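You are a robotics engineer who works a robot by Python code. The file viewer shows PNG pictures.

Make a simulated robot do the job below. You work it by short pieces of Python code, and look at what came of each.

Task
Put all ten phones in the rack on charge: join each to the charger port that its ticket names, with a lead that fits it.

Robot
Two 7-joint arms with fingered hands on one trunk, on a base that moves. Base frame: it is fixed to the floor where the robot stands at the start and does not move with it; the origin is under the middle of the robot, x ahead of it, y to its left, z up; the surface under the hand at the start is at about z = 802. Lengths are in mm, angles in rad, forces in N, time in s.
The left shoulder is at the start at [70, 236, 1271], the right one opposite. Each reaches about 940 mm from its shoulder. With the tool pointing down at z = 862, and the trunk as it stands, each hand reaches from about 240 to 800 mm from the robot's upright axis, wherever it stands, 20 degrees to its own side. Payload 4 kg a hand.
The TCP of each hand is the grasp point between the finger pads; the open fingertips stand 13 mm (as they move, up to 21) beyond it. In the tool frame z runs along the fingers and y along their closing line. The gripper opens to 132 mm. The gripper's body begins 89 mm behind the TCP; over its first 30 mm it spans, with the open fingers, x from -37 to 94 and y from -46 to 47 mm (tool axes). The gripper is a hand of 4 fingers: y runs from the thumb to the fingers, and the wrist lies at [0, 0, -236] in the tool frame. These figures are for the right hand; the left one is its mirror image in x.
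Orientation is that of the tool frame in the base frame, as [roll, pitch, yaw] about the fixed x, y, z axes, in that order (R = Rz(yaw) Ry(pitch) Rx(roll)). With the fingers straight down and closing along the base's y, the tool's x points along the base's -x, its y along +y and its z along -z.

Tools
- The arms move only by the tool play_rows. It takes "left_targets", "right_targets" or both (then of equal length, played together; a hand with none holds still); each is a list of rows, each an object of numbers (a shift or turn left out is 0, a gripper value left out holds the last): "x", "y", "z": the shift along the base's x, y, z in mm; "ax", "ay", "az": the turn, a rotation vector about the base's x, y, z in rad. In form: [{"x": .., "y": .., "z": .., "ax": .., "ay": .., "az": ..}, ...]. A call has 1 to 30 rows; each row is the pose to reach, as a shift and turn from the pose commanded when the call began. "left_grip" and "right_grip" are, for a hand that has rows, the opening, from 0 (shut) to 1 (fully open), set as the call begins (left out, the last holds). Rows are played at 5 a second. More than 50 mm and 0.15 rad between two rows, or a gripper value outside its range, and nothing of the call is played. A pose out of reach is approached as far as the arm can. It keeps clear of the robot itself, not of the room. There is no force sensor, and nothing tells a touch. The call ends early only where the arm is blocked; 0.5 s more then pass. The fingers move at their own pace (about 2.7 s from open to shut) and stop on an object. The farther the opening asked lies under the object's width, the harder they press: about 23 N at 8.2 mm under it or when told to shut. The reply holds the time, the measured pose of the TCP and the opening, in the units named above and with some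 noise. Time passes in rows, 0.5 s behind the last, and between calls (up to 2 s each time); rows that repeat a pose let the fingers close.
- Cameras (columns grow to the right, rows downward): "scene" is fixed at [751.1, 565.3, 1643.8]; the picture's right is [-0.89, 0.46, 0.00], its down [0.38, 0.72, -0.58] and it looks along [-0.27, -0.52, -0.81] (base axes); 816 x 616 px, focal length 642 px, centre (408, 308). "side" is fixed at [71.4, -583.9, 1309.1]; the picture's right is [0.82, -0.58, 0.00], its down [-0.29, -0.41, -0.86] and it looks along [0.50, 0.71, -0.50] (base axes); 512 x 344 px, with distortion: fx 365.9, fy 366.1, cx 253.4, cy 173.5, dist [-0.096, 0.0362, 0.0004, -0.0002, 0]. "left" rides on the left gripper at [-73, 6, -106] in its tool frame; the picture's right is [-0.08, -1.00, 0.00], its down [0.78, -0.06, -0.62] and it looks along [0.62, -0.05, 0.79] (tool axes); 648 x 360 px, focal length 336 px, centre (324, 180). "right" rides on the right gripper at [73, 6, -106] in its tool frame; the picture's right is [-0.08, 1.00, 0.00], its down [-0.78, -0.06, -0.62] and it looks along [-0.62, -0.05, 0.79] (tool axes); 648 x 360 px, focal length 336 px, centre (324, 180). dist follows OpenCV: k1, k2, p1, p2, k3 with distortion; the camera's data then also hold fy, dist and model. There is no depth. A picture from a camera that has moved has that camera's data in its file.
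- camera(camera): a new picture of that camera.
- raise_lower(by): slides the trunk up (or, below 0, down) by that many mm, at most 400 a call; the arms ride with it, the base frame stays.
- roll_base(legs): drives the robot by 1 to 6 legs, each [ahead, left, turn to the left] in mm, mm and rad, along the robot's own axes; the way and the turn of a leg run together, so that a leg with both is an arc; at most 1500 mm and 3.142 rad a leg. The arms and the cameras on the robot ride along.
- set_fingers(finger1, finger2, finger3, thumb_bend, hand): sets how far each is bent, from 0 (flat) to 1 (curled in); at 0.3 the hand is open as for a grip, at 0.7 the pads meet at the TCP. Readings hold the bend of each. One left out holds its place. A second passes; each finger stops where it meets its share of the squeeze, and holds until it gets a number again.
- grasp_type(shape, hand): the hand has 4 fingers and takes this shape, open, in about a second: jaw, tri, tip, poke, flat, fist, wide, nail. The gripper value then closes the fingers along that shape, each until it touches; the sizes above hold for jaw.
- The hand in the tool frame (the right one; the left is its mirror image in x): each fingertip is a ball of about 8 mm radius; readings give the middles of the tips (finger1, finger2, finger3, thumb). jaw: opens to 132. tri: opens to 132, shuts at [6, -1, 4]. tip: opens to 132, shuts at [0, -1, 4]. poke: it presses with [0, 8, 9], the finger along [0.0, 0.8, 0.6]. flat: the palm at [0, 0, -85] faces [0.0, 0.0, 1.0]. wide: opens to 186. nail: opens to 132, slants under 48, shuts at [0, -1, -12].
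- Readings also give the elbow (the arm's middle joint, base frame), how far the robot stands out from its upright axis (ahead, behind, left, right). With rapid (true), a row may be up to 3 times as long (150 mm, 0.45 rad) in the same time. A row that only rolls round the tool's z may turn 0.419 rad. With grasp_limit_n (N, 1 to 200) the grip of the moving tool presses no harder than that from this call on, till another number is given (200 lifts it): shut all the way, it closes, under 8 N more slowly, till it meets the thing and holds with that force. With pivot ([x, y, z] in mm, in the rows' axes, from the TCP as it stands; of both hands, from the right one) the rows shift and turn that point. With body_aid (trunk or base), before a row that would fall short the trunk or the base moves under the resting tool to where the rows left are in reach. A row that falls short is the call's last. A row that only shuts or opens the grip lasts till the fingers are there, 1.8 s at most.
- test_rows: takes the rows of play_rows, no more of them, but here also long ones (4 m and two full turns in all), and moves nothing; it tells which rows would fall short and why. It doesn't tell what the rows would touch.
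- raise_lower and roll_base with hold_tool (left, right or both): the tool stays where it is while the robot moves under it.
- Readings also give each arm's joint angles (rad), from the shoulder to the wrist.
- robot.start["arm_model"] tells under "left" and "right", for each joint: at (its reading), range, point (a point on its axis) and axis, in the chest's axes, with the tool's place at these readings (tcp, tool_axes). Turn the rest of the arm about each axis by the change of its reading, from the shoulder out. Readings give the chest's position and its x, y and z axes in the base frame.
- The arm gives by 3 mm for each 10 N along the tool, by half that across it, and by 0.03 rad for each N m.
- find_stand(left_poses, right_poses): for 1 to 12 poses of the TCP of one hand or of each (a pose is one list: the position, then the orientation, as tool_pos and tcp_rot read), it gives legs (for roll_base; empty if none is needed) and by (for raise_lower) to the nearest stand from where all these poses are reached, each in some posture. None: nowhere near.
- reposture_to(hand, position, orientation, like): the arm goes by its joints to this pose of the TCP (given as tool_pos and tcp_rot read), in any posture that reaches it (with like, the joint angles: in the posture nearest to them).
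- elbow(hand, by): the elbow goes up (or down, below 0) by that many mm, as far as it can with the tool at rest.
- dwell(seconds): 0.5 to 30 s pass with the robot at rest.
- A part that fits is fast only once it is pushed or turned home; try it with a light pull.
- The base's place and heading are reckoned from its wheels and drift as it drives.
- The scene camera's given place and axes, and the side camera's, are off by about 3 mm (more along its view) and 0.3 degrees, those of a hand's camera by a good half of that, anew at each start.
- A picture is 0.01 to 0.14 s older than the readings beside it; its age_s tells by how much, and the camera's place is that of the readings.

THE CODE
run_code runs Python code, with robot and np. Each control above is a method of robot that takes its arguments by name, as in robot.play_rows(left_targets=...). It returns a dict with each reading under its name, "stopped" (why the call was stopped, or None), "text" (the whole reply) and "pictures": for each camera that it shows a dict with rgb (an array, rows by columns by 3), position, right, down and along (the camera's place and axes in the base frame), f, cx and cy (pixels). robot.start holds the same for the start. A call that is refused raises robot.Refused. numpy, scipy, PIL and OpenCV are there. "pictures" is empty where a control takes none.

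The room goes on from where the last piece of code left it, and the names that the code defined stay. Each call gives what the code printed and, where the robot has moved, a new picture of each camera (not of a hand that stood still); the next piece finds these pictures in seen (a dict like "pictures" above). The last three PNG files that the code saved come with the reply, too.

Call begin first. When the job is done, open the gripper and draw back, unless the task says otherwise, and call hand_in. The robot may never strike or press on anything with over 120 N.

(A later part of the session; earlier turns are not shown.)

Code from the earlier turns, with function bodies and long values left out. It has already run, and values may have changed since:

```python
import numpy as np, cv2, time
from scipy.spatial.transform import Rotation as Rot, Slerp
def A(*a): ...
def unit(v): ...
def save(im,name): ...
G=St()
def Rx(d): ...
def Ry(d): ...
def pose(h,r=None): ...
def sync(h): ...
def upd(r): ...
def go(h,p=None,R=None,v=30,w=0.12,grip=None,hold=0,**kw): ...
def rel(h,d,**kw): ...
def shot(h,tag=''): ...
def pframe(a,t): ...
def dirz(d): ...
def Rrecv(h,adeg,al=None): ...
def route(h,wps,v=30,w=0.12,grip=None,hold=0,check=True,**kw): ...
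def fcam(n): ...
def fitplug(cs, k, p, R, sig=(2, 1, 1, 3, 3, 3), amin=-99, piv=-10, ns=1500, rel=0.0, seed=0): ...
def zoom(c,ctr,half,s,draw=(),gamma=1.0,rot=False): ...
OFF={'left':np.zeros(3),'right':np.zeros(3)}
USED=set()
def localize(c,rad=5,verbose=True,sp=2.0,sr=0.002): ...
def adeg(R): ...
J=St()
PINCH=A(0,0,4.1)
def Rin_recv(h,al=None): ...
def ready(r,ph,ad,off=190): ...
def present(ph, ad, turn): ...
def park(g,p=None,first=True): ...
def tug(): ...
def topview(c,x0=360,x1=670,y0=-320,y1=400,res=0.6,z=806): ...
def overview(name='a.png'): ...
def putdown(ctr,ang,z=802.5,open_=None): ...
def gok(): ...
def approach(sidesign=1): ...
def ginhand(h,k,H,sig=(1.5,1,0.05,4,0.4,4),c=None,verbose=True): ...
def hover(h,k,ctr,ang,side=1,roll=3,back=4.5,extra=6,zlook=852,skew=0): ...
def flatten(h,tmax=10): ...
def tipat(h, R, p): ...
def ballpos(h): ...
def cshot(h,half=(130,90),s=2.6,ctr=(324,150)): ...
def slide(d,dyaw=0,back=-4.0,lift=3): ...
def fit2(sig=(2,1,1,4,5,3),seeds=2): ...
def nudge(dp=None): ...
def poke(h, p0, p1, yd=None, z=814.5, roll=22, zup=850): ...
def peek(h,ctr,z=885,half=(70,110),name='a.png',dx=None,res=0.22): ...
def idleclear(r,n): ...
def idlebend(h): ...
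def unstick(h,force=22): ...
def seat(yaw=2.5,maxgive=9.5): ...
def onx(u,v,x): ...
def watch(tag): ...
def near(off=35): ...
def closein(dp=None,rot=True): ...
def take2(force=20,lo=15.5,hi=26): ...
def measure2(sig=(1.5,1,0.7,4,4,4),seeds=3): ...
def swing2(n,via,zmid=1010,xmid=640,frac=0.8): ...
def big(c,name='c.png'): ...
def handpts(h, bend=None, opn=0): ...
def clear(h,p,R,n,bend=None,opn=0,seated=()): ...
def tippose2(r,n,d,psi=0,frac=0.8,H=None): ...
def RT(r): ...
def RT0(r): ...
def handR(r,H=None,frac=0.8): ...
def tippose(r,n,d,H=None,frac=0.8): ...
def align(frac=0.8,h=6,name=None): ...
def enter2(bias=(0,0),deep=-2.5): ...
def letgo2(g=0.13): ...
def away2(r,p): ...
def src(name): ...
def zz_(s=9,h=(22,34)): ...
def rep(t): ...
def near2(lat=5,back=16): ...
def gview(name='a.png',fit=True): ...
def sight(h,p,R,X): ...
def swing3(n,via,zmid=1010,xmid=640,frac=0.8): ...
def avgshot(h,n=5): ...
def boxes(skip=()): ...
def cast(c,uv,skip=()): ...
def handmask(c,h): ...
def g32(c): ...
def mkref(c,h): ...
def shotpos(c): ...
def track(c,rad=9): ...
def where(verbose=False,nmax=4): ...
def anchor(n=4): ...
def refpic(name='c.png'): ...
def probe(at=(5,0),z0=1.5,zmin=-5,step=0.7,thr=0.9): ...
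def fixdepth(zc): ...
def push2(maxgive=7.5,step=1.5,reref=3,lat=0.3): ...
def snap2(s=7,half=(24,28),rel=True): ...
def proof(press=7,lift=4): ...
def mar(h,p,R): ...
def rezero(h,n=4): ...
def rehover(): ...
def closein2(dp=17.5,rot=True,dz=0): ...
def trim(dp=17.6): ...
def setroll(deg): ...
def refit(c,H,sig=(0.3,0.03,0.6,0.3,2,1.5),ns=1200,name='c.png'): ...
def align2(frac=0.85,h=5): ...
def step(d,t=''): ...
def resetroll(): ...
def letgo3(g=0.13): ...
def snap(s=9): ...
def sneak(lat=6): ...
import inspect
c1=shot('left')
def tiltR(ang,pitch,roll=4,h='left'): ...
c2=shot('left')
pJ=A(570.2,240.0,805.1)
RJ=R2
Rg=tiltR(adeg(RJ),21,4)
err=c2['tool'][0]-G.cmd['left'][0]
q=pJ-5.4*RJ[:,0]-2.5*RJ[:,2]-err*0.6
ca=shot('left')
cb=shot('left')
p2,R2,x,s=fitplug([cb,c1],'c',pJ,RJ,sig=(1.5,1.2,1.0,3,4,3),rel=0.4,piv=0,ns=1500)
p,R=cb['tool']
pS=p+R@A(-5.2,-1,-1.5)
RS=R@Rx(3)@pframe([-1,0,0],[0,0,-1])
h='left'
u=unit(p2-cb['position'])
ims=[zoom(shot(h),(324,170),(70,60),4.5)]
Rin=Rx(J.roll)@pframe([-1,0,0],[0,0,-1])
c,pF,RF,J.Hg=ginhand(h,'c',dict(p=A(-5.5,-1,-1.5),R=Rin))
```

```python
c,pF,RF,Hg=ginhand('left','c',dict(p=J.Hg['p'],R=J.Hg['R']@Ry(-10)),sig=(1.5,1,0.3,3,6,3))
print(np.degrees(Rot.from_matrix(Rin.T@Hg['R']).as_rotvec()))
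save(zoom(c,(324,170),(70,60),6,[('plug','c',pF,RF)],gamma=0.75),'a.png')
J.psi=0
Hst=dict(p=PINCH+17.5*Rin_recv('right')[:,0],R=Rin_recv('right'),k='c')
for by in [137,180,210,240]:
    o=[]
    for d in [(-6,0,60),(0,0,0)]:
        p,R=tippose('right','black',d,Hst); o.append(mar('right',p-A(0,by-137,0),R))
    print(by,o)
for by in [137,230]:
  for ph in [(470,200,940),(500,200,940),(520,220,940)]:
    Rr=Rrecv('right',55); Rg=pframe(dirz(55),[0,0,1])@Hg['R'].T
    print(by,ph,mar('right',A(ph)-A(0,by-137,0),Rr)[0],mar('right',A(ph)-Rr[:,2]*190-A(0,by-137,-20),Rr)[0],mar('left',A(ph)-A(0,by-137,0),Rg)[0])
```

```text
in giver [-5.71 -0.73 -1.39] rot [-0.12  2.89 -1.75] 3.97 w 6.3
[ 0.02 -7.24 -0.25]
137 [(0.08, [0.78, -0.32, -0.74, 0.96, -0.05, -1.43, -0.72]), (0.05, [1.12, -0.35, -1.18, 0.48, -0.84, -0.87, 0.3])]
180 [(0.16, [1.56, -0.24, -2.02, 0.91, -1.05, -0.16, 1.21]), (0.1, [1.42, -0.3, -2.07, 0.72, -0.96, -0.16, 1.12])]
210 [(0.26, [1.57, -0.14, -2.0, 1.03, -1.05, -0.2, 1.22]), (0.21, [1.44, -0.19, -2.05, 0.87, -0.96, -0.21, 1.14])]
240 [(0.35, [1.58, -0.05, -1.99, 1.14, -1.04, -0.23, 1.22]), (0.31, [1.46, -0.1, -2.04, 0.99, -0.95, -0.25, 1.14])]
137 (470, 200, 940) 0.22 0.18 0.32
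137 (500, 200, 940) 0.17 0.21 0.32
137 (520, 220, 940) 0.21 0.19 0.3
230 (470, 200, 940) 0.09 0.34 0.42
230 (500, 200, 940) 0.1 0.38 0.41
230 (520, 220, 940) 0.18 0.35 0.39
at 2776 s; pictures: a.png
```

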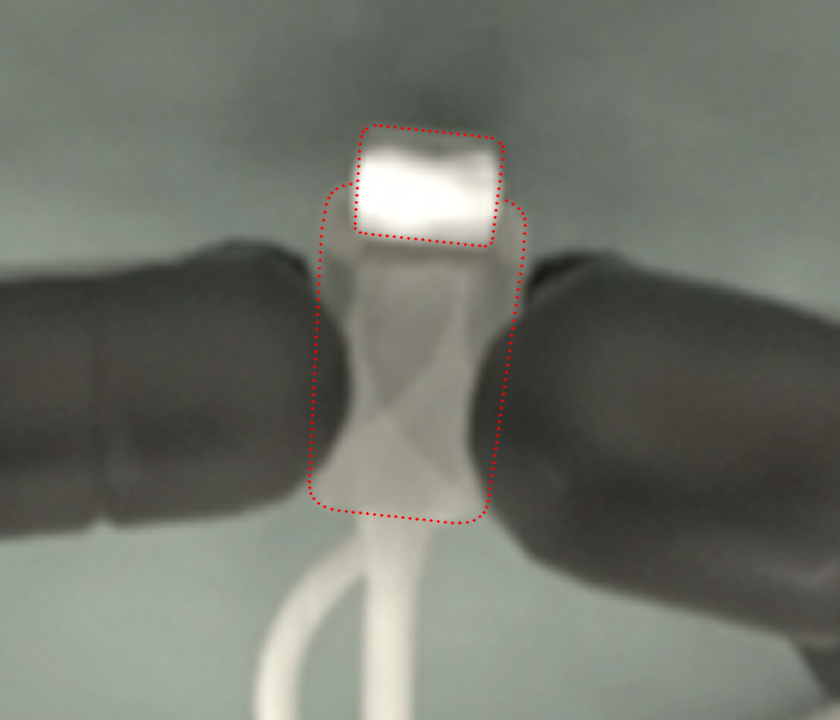

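```python
J.Hg=Hg
cs=fcam('scene'); cd=fcam('side')
def hit(c,uv,z):
    d=c['along']+c['right']*(uv[0]-c['cx'])/c['f']+c['down']*(uv[1]-c['cy'])/c['f']; return c['position']+d*(z-c['position'][2])/d[2]
for z in (150,250,300):
    print(z,[hit(cs,uv,z)[:2].round() for uv in [(657,432),(655,500),(620,508),(515,347),(545,336)]])
save(np.hstack([zoom(cd,(150,250),(130,94),3.2,gamma=0.7),zoom(cs,(600,430),(110,120),2.5067,gamma=0.7)[:601]]),'a.png')
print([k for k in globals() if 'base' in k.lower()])
```

```text
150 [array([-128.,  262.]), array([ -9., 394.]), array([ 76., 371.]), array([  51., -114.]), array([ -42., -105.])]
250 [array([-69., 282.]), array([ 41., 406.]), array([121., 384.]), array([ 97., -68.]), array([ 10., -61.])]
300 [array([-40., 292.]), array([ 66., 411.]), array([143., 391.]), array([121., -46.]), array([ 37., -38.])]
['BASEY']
at 2776 s; pictures: a.png
```

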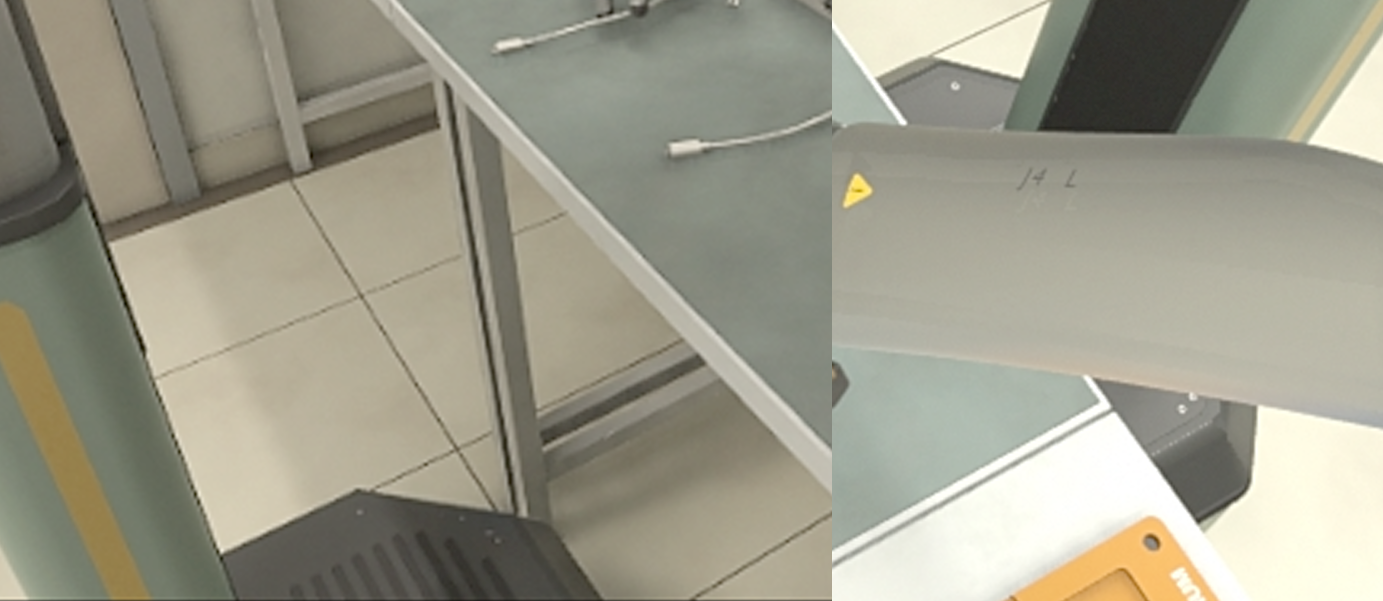

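```python
print({k:v for k,v in cd.items() if k not in ('rgb','_im')})
def hitd(c,uv,z=None,x=None):
    K=np.array([[365.9,0,253.4],[0,366.1,173.5],[0,0,1]]); n=cv2.undistortPoints(np.array([[uv]],float),K,np.array([-0.096,0.0362,0.0004,-0.0002,0]))[0,0]
    d=c['along']+c['right']*n[0]+c['down']*n[1]
    return c['position']+d*((z-c['position'][2])/d[2] if z is not None else (x-c['position'][0])/d[0])
f=lambda u,v:(20+u/3.2,156+v/3.2)
for z in (200,250,300,350):
    print(z,[hitd(cd,f(*uv),z)[:2].round() for uv in [(225,552),(358,490),(548,520),(597,598)]])
# leg edges: intersect rays at two heights (vertical line)
for a,b in [((472,130),(525,510)),((500,150),(548,510)),((455,110),(512,505)),((436,85),(505,505))]:
    print([[hitd(cd,f(*uv),x=x).round() for uv in (a,b)] for x in (380,410,440)])
```

```text
{'position': array([  71.26, -584.36, 1308.2 ]), 'right': array([ 0.82, -0.58, -0.  ]), 'down': array([-0.29, -0.41, -0.86]), 'along': array([ 0.5 ,  0.7 , -0.51]), 'f': 365.9, 'cx': 253.4, 'cy': 173.5, 'fy': 366.1, 'dist': array([-0.1 ,  0.04,  0.  , -0.  ,  0.  ]), 'model': 'radial', 'age_s': 0.045}
200 [array([ 64., 404.]), array([218., 403.]), array([382., 241.]), array([378., 122.])]
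250 [array([ 65., 359.]), array([211., 358.]), array([368., 204.]), array([364.,  91.])]
300 [array([ 65., 315.]), array([205., 314.]), array([354., 166.]), array([350.,  59.])]
350 [array([ 65., 270.]), array([198., 269.]), array([340., 129.]), array([337.,  27.])]
[[array([380., 290., 704.]), array([380., 307., 149.])], [array([410., 375., 645.]), array([410., 394.,  36.])], [array([440., 460., 587.]), array([440., 480., -76.])]]
[[array([380., 226., 718.]), array([380., 232., 228.])], [array([410., 304., 661.]), array([410., 311., 123.])], [array([440., 383., 604.]), array([440., 391.,  18.])]]
[[array([380., 329., 705.]), array([380., 352., 112.])], [array([410., 417., 647.]), array([410., 443.,  -4.])], [array([440., 506., 588.]), array([ 440.,  534., -121.])]]
[[array([380., 374., 710.]), array([380., 379.,  84.])], [array([410., 467., 652.]), array([410., 472., -35.])], [array([440., 560., 594.]), array([ 440.,  566., -154.])]]
at 2776 s; pictures: none, as the robot has not moved
```

```python
h='left'; p0,R0=G.cmd[h]
Rl=pframe(dirz(112),[0,0,1])@J.Hg['R'].T
route(h,[(p0+A(-10,-4,30),R0),(A(550,228,875),Rl)],v=7,w=0.05,hold=2)
r=upd(robot.roll_base(legs=[[0,85,0]],hold_tool='left')); print(r['text'][:400])
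print(G.last['robot x, y, heading'],pose('left')[0],pose('right')[0])
sync('left'); sync('right'); rezero('left'); rezero('right')
c,pF,RF,Hg=ginhand('left','c',J.Hg); save(zoom(c,(324,170),(70,60),5,[('plug','c',pF,RF)],gamma=0.75),'a.png')
```

```text
t: 2781.2
left_tool_pos: [550.8, 225.1, 874.8]
left_tcp_rot: [3.072, -0.129, -1.185]
left_width: 6.2
left_shape: nail
left_bend: [0.26, 0.73, 0.18, 0.89]
left_fingertips: [[-22.8, 78.5, 4.3], [-0.5, 10.4, -10.8], [22.8, 85.8, -0.2], [-0.7, -12.8, -13.3]]
left_joint angles: [1.283, 0.232, -2.054, 1.55, -0.874, -0.215, 0.086]
left_elbow: [516.0, 508.4, 1336.1]
right_tool_pos: [478.0, -71.7, 1052.1]

[120.4, 218.1, 0.007] [550.8 225.1 874.8] [ 478.   -71.7 1052.1]
rezero left [ 0.1 -0.7  0.2] [-0. -0. -0.]
rezero right [1.1 2.3 0.2] [-0.11 -0.    0.  ]
in giver [-5.92 -0.75 -1.43] rot [ 0.5  -0.15  0.21] 3.07 w 6.2
at 2785 s; pictures: scene, right, left, side, a.png
```

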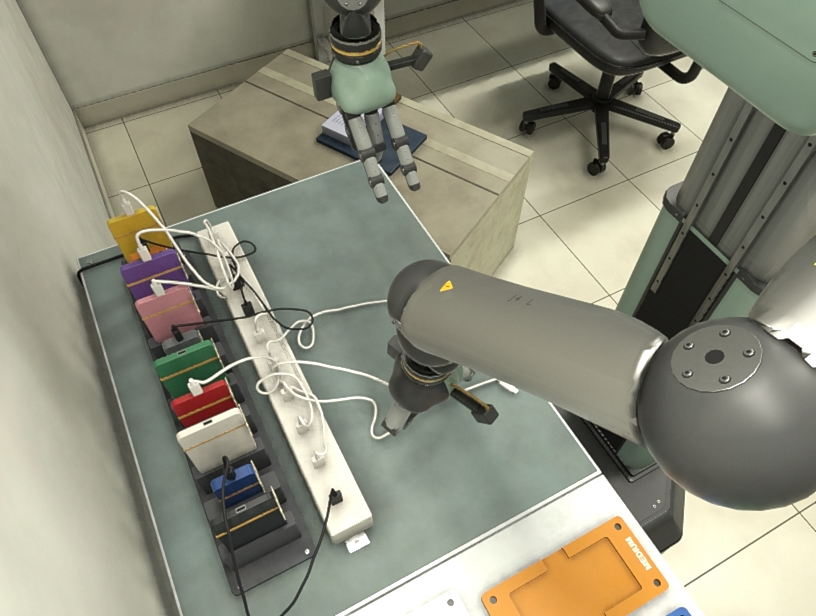

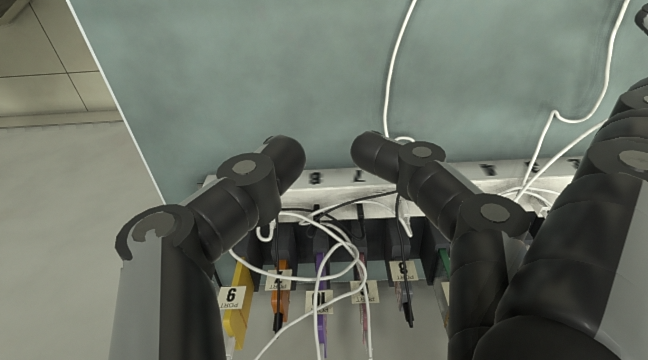

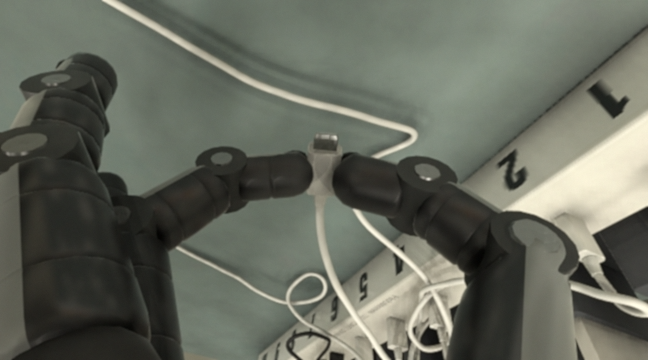

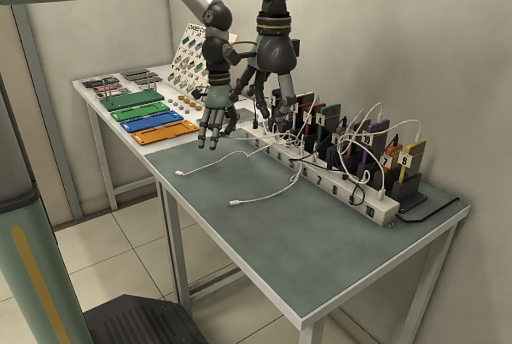

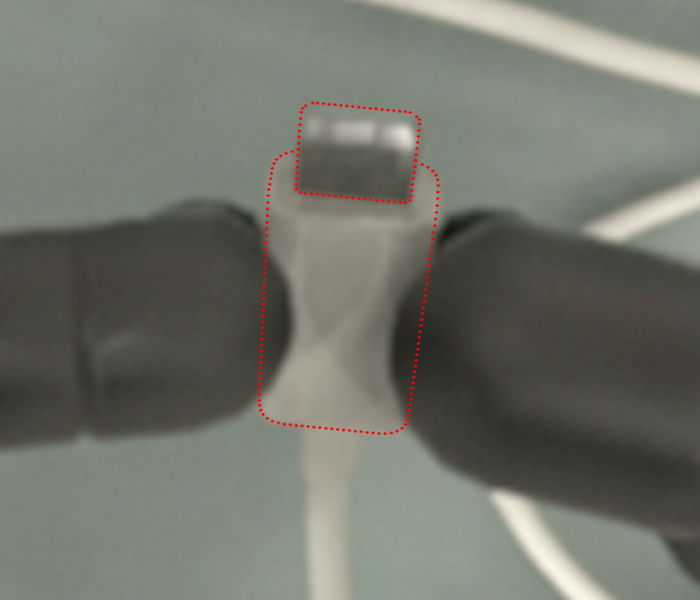

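```python
ph=(505,235,940)
Rr=Rrecv('right',55); print(mar('right',A(ph),Rr)[0],mar('right',A(ph)-Rr[:,2]*190+A(0,0,20),Rr)[0])
present(ph,55,-1); ready('right',ph,55); gview('b.png')
```

```text
0.17 0.27
in giver [-5.93 -0.74 -1.44] rot [ 1.65 -0.4  -0.37] 3.65 w 6.2
at 2799 s; pictures: scene, right, left, side, b.png
```

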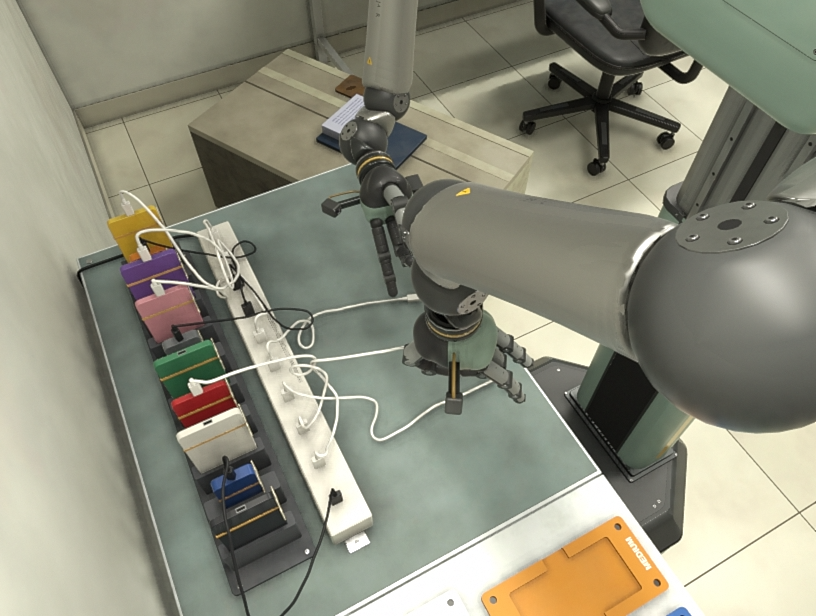

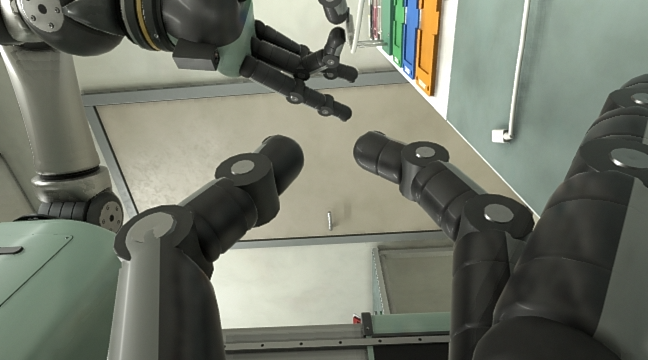

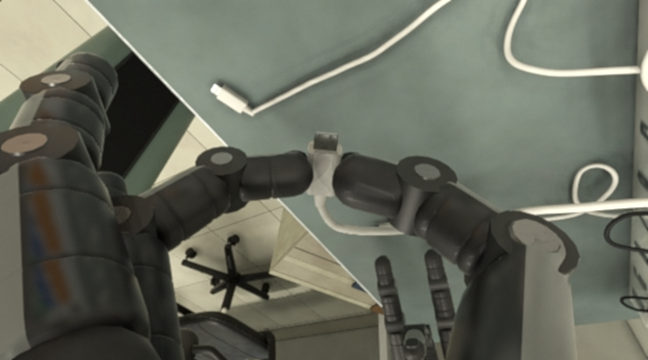

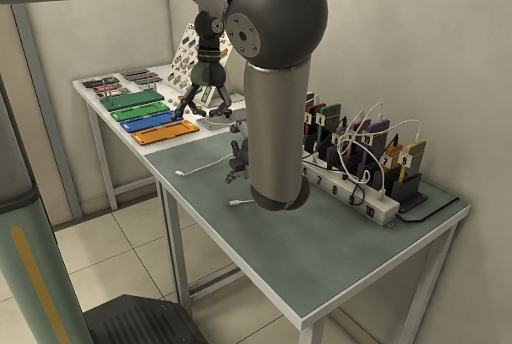

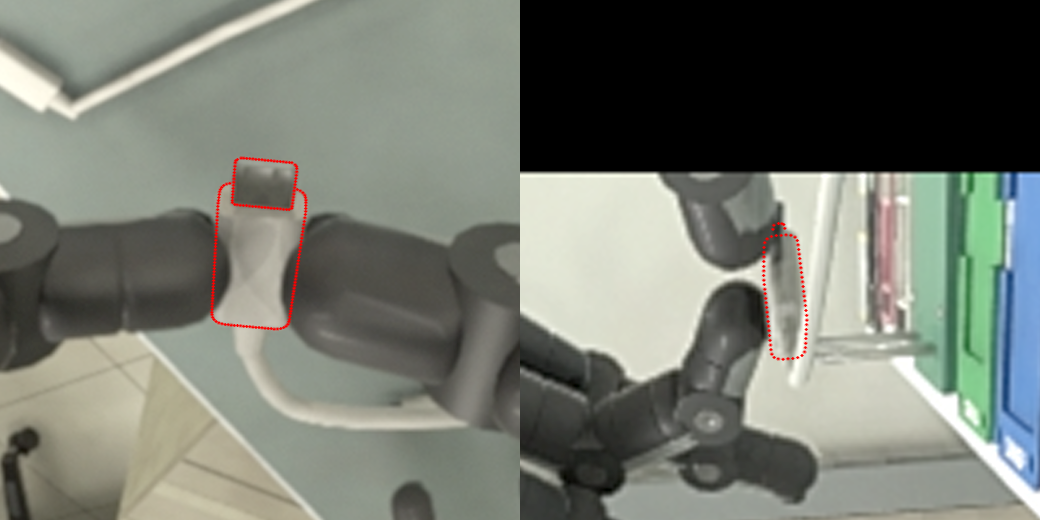

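```python
near2(); fit2()
```

```text
fit2 [ 0.63  0.06  0.75 -1.9  -0.44 -0.14  0.51  0.3   0.04] 4.36 giver [-6.44 -0.66 -2.31] pinch in plug [-33.84   2.74  -0.1 ] rot [-1.91 -0.18 -0.29]
at 2803 s; pictures: scene, right, side, a.png
```

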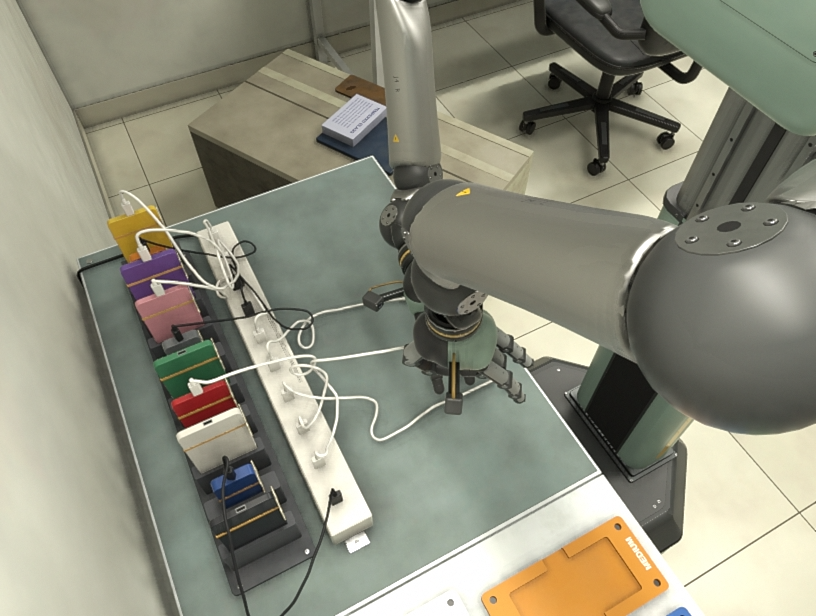

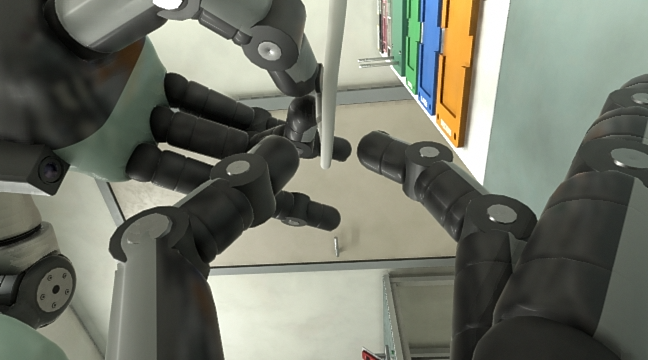

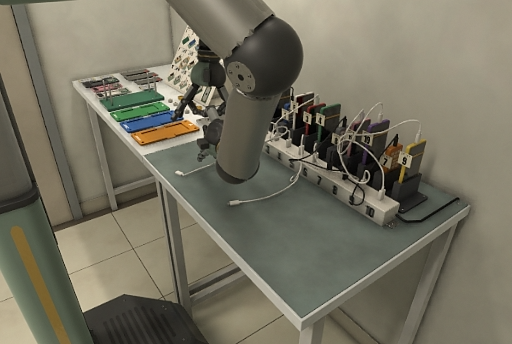

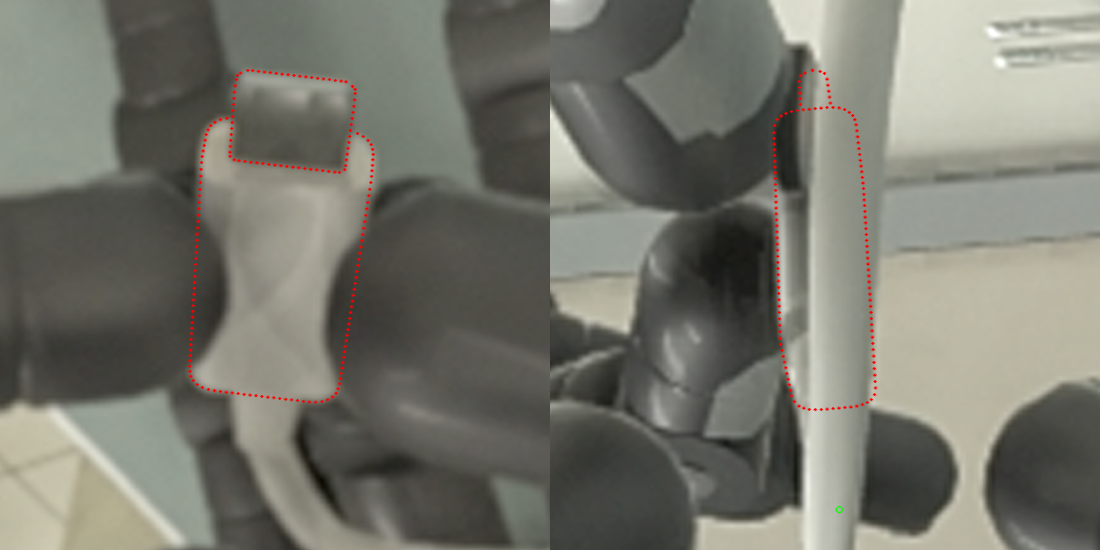

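```python
closein2(17.5); fit2(sig=(1,1,0.7,3,3,3))
```

```text
closein [16.34 -2.74  0.1 ]
fit2 [ 0.05  0.04  0.03  1.18  0.21  0.04 -0.58  0.16 -0.33] 4.38 giver [-6.49 -0.61 -2.32] pinch in plug [-18.1    1.58   0.55] rot [1.18 0.17 0.23]
at 2805 s; pictures: scene, right, side, a.png
```

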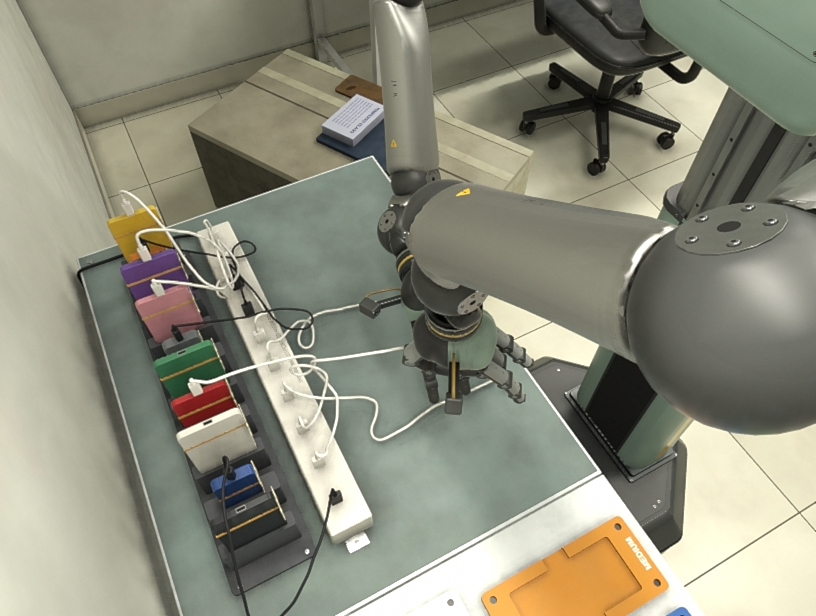

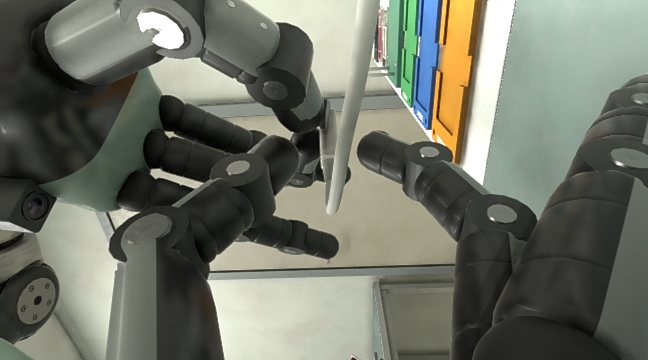

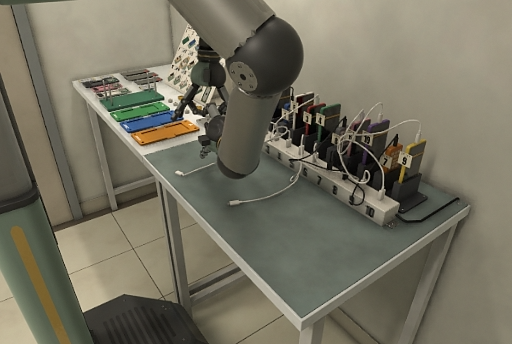

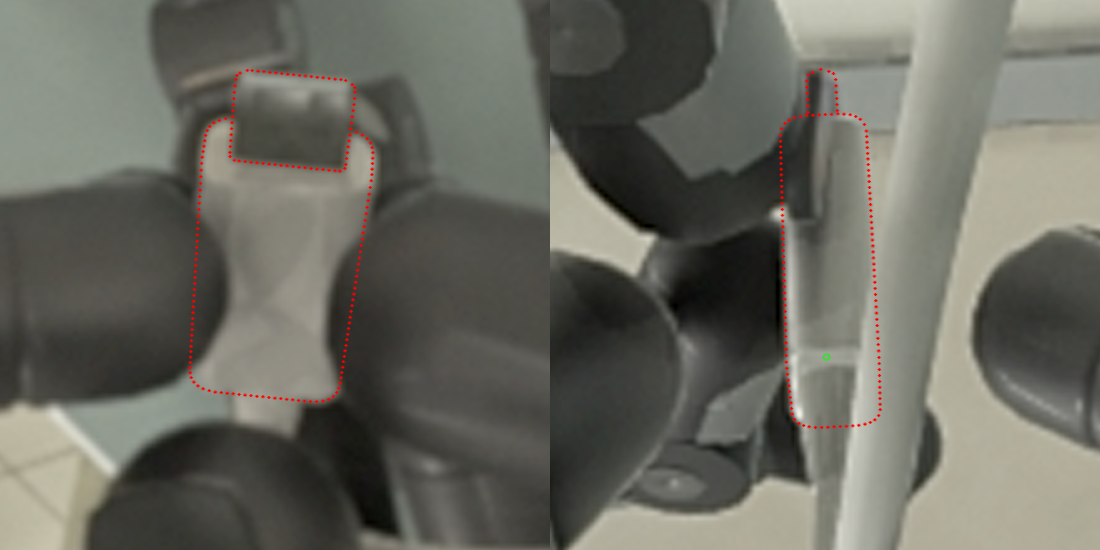

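```python
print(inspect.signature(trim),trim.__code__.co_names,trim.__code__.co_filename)
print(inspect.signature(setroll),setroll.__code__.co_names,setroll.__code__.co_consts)
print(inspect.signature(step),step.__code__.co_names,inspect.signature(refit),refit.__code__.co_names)
rel('right',J.RFh@A(0.5,-1.3,-0.3),v=2,hold=2); fit2(sig=(0.7,0.7,0.5,2,2,2))
```

```text
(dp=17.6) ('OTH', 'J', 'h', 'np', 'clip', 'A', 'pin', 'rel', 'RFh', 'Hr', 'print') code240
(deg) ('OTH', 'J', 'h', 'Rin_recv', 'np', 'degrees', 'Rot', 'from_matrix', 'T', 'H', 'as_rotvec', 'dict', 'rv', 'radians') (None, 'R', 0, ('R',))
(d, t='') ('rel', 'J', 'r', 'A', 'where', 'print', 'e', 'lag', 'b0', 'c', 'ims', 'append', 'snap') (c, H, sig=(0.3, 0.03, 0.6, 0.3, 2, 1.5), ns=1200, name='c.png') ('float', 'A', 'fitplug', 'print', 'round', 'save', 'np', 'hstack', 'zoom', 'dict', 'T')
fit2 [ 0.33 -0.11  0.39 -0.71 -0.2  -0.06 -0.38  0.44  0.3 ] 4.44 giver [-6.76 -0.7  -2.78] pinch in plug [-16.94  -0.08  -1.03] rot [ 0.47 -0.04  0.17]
at 2805 s; pictures: scene, side, a.png
```

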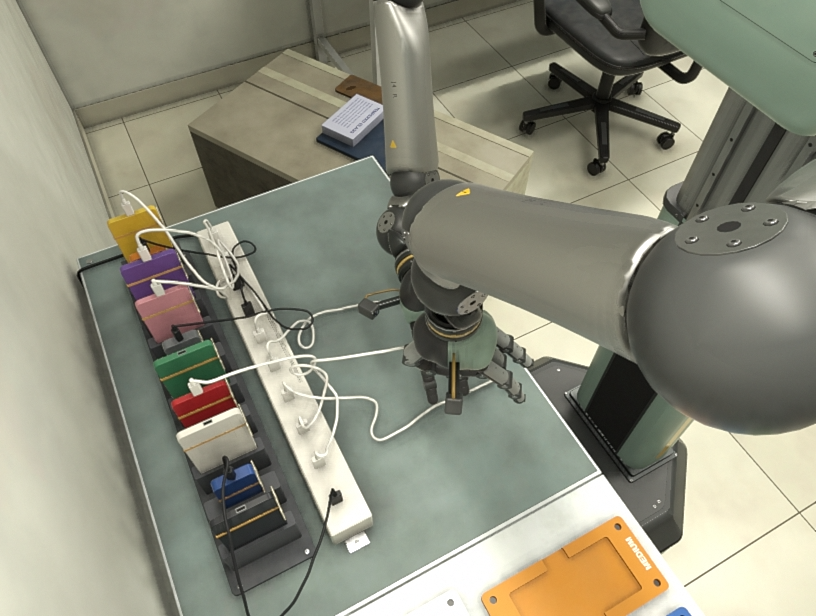

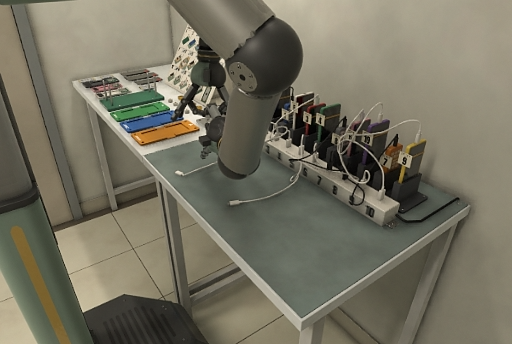

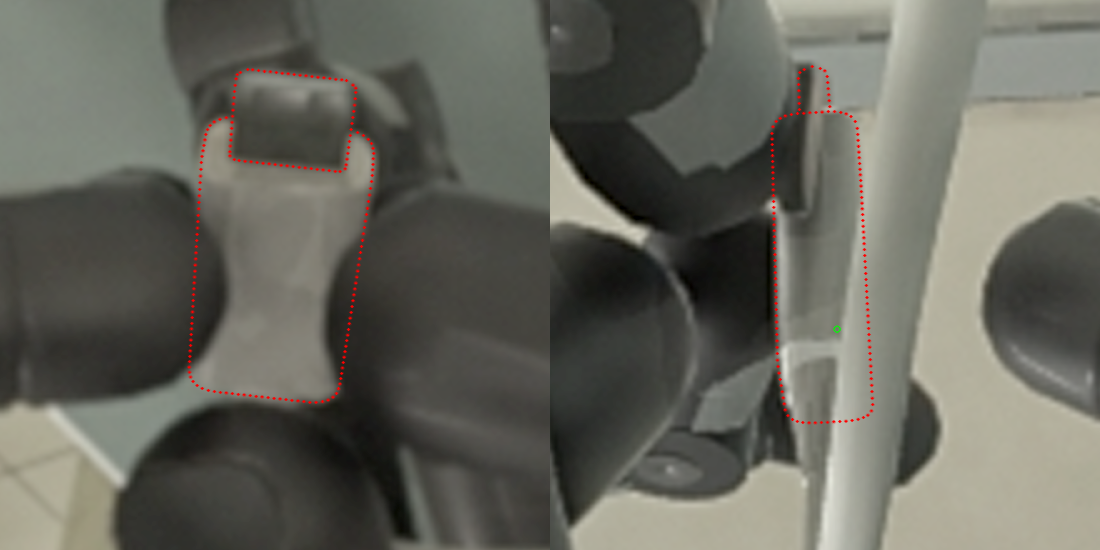

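```python
trim(17.8); take2()
```

```text
trim [-0.86  0.08  0.51]
receiver gap 18.4 [[23.0, 85.1, 1.4], [-0.4, 7.3, 4.7], [-23.2, 85.1, 1.9], [0.9, -11.1, 4.0]]
receiver gap 17.3 [[23.0, 85.1, 1.4], [-0.4, 7.3, 4.7], [-23.2, 85.1, 1.9], [-0.6, -10.0, 3.1]]
idle bend [0.02, 0.7, 0.02, 0.69]
in receiver [16.04 -0.86 -0.03] rot [ 1.86 -5.07  5.72] rel [ 0.05 -0.45  0.6 ] 3.66
at 2819 s; pictures: scene, right, left, side, c.png, b.png
```

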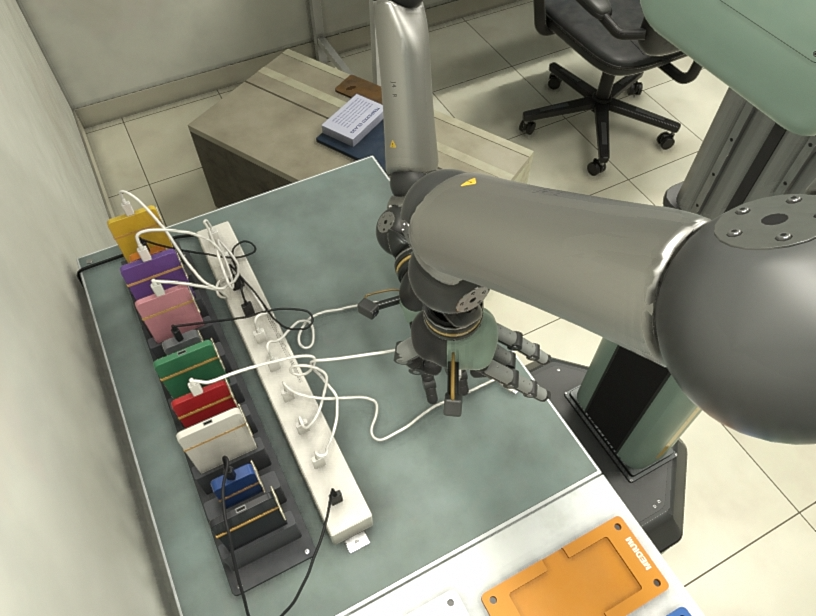

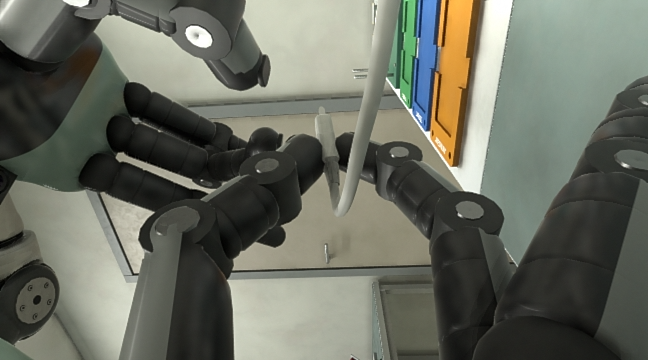

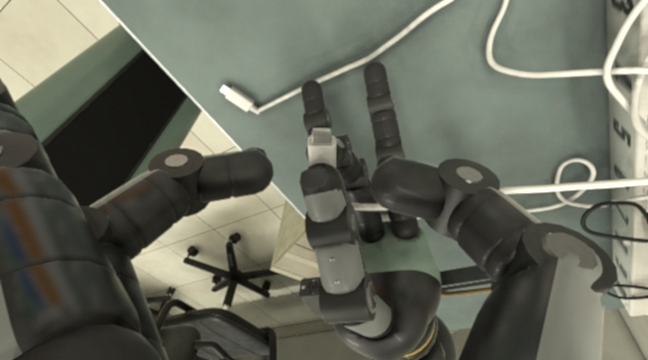

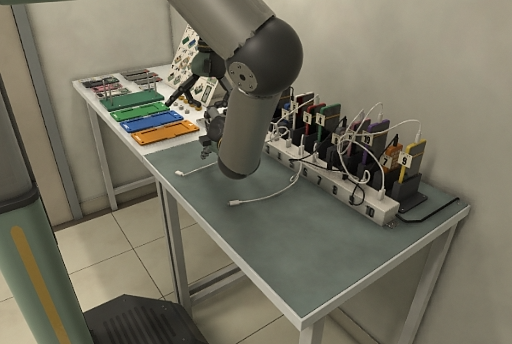

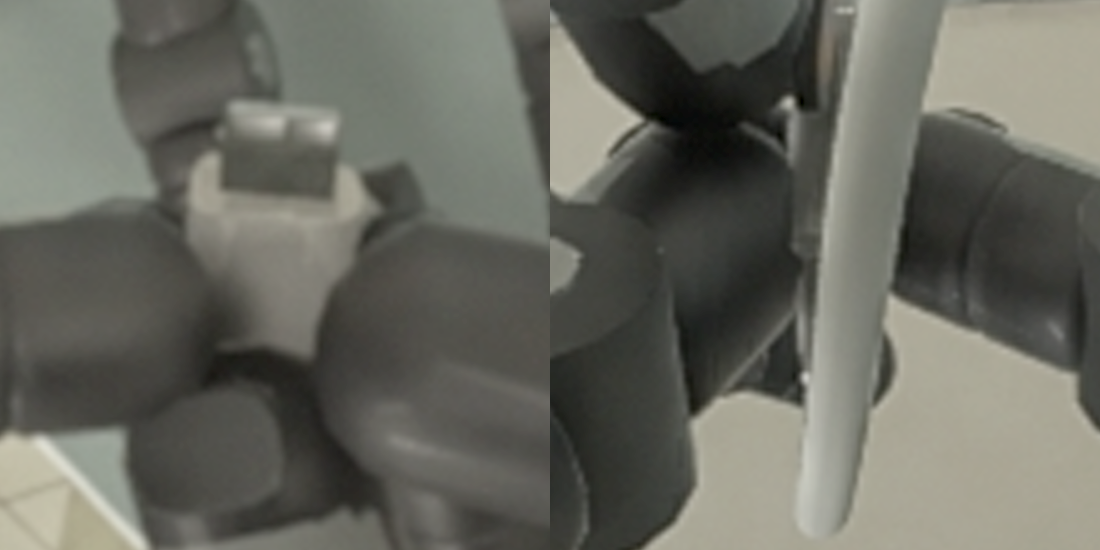

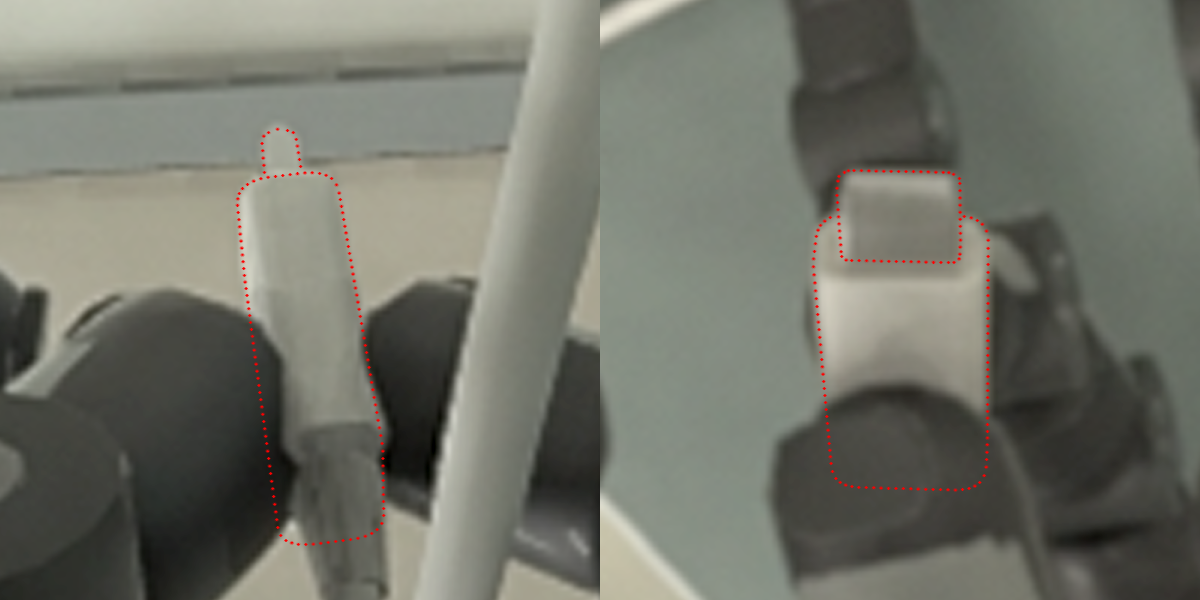

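```python
setroll(1); park('left',(450,600,1040))
J.psi=0; J.ref=None; r='right'; n='black'; J.n=n; J.r=r
for d in [(-6,0,60),(0,0,0),(0,0,-6.6)]:
    p,R=tippose(r,n,d); print(d,p,clear(r,p+OFF[r],R,n,None,0),mar(r,p,R))
print(USED)
```

```text
(-6, 0, 60) [ 790.33  284.14 1049.44] [(73.1, 'black', 'thumb'), (88.7, 'plug_blue', 'thumb'), (99.5, 'Tblack', 'thumb')] (0.2, [0.75, -0.2, -0.42, 1.09, -0.77, -1.49, -0.32])
(0, 0, 0) [796.33 284.14 989.44] [(13.6, 'black', 'thumb'), (40.2, 'plug_blue', 'thumb'), (48.4, 'Tblack', 'thumb')] (0.19, [0.66, -0.21, -0.5, 1.03, -0.19, -1.37, -0.83])
(0, 0, -6.6) [796.33 284.14 982.84] [(7.2, 'black', 'thumb'), (36.5, 'plug_blue', 'thumb'), (43.5, 'Tblack', 'thumb')] (0.18, [0.65, -0.22, -0.5, 1.01, -0.15, -1.36, -0.87])
{'grey', 'purple', 'red', 'P2', 'P1', 'P5', 'yellow', 'P3', 'P4', 'P10', 'P9', 'P7', 'orange', 'P8', 'blue', 'P6', 'pink'}
at 2824 s; pictures: scene, left, side
```

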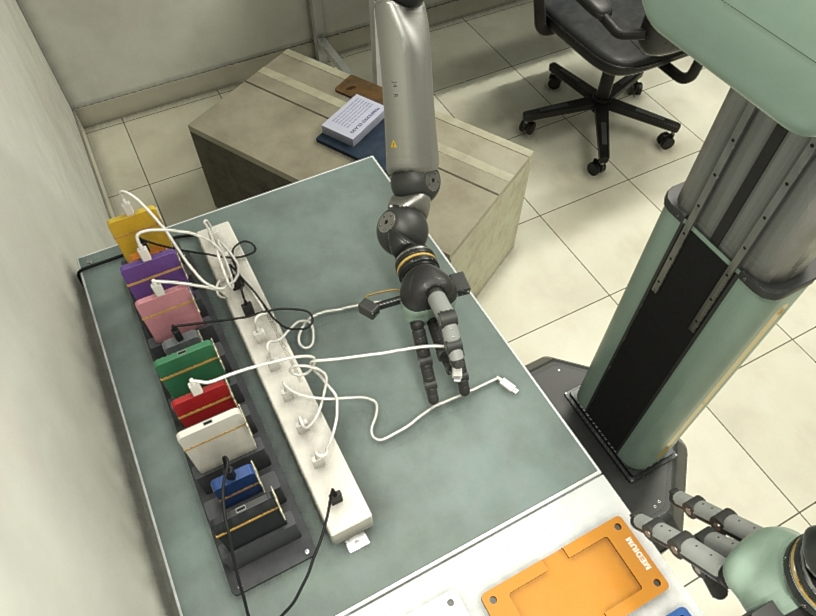

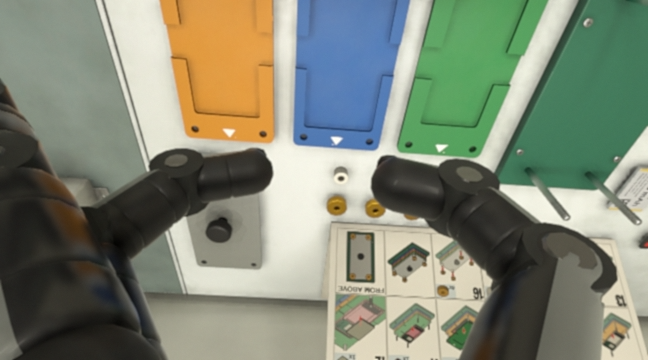

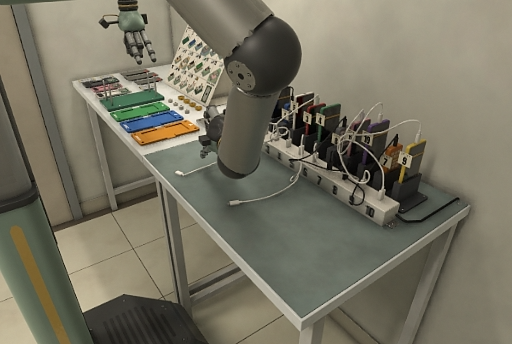

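```python
save(zoom(fcam('scene'),(320,400),(130,90),4.5),'b.png')
swing3(n,[(-8,0,60)])
c=localize(shot(r),rad=9); big(c)
```

```text
loc white:0.0 d [ 1.44  7.32 -0.61] [ 0.02 -0.    0.02]
at 2840 s; pictures: scene, right, side, b.png, c.png
```

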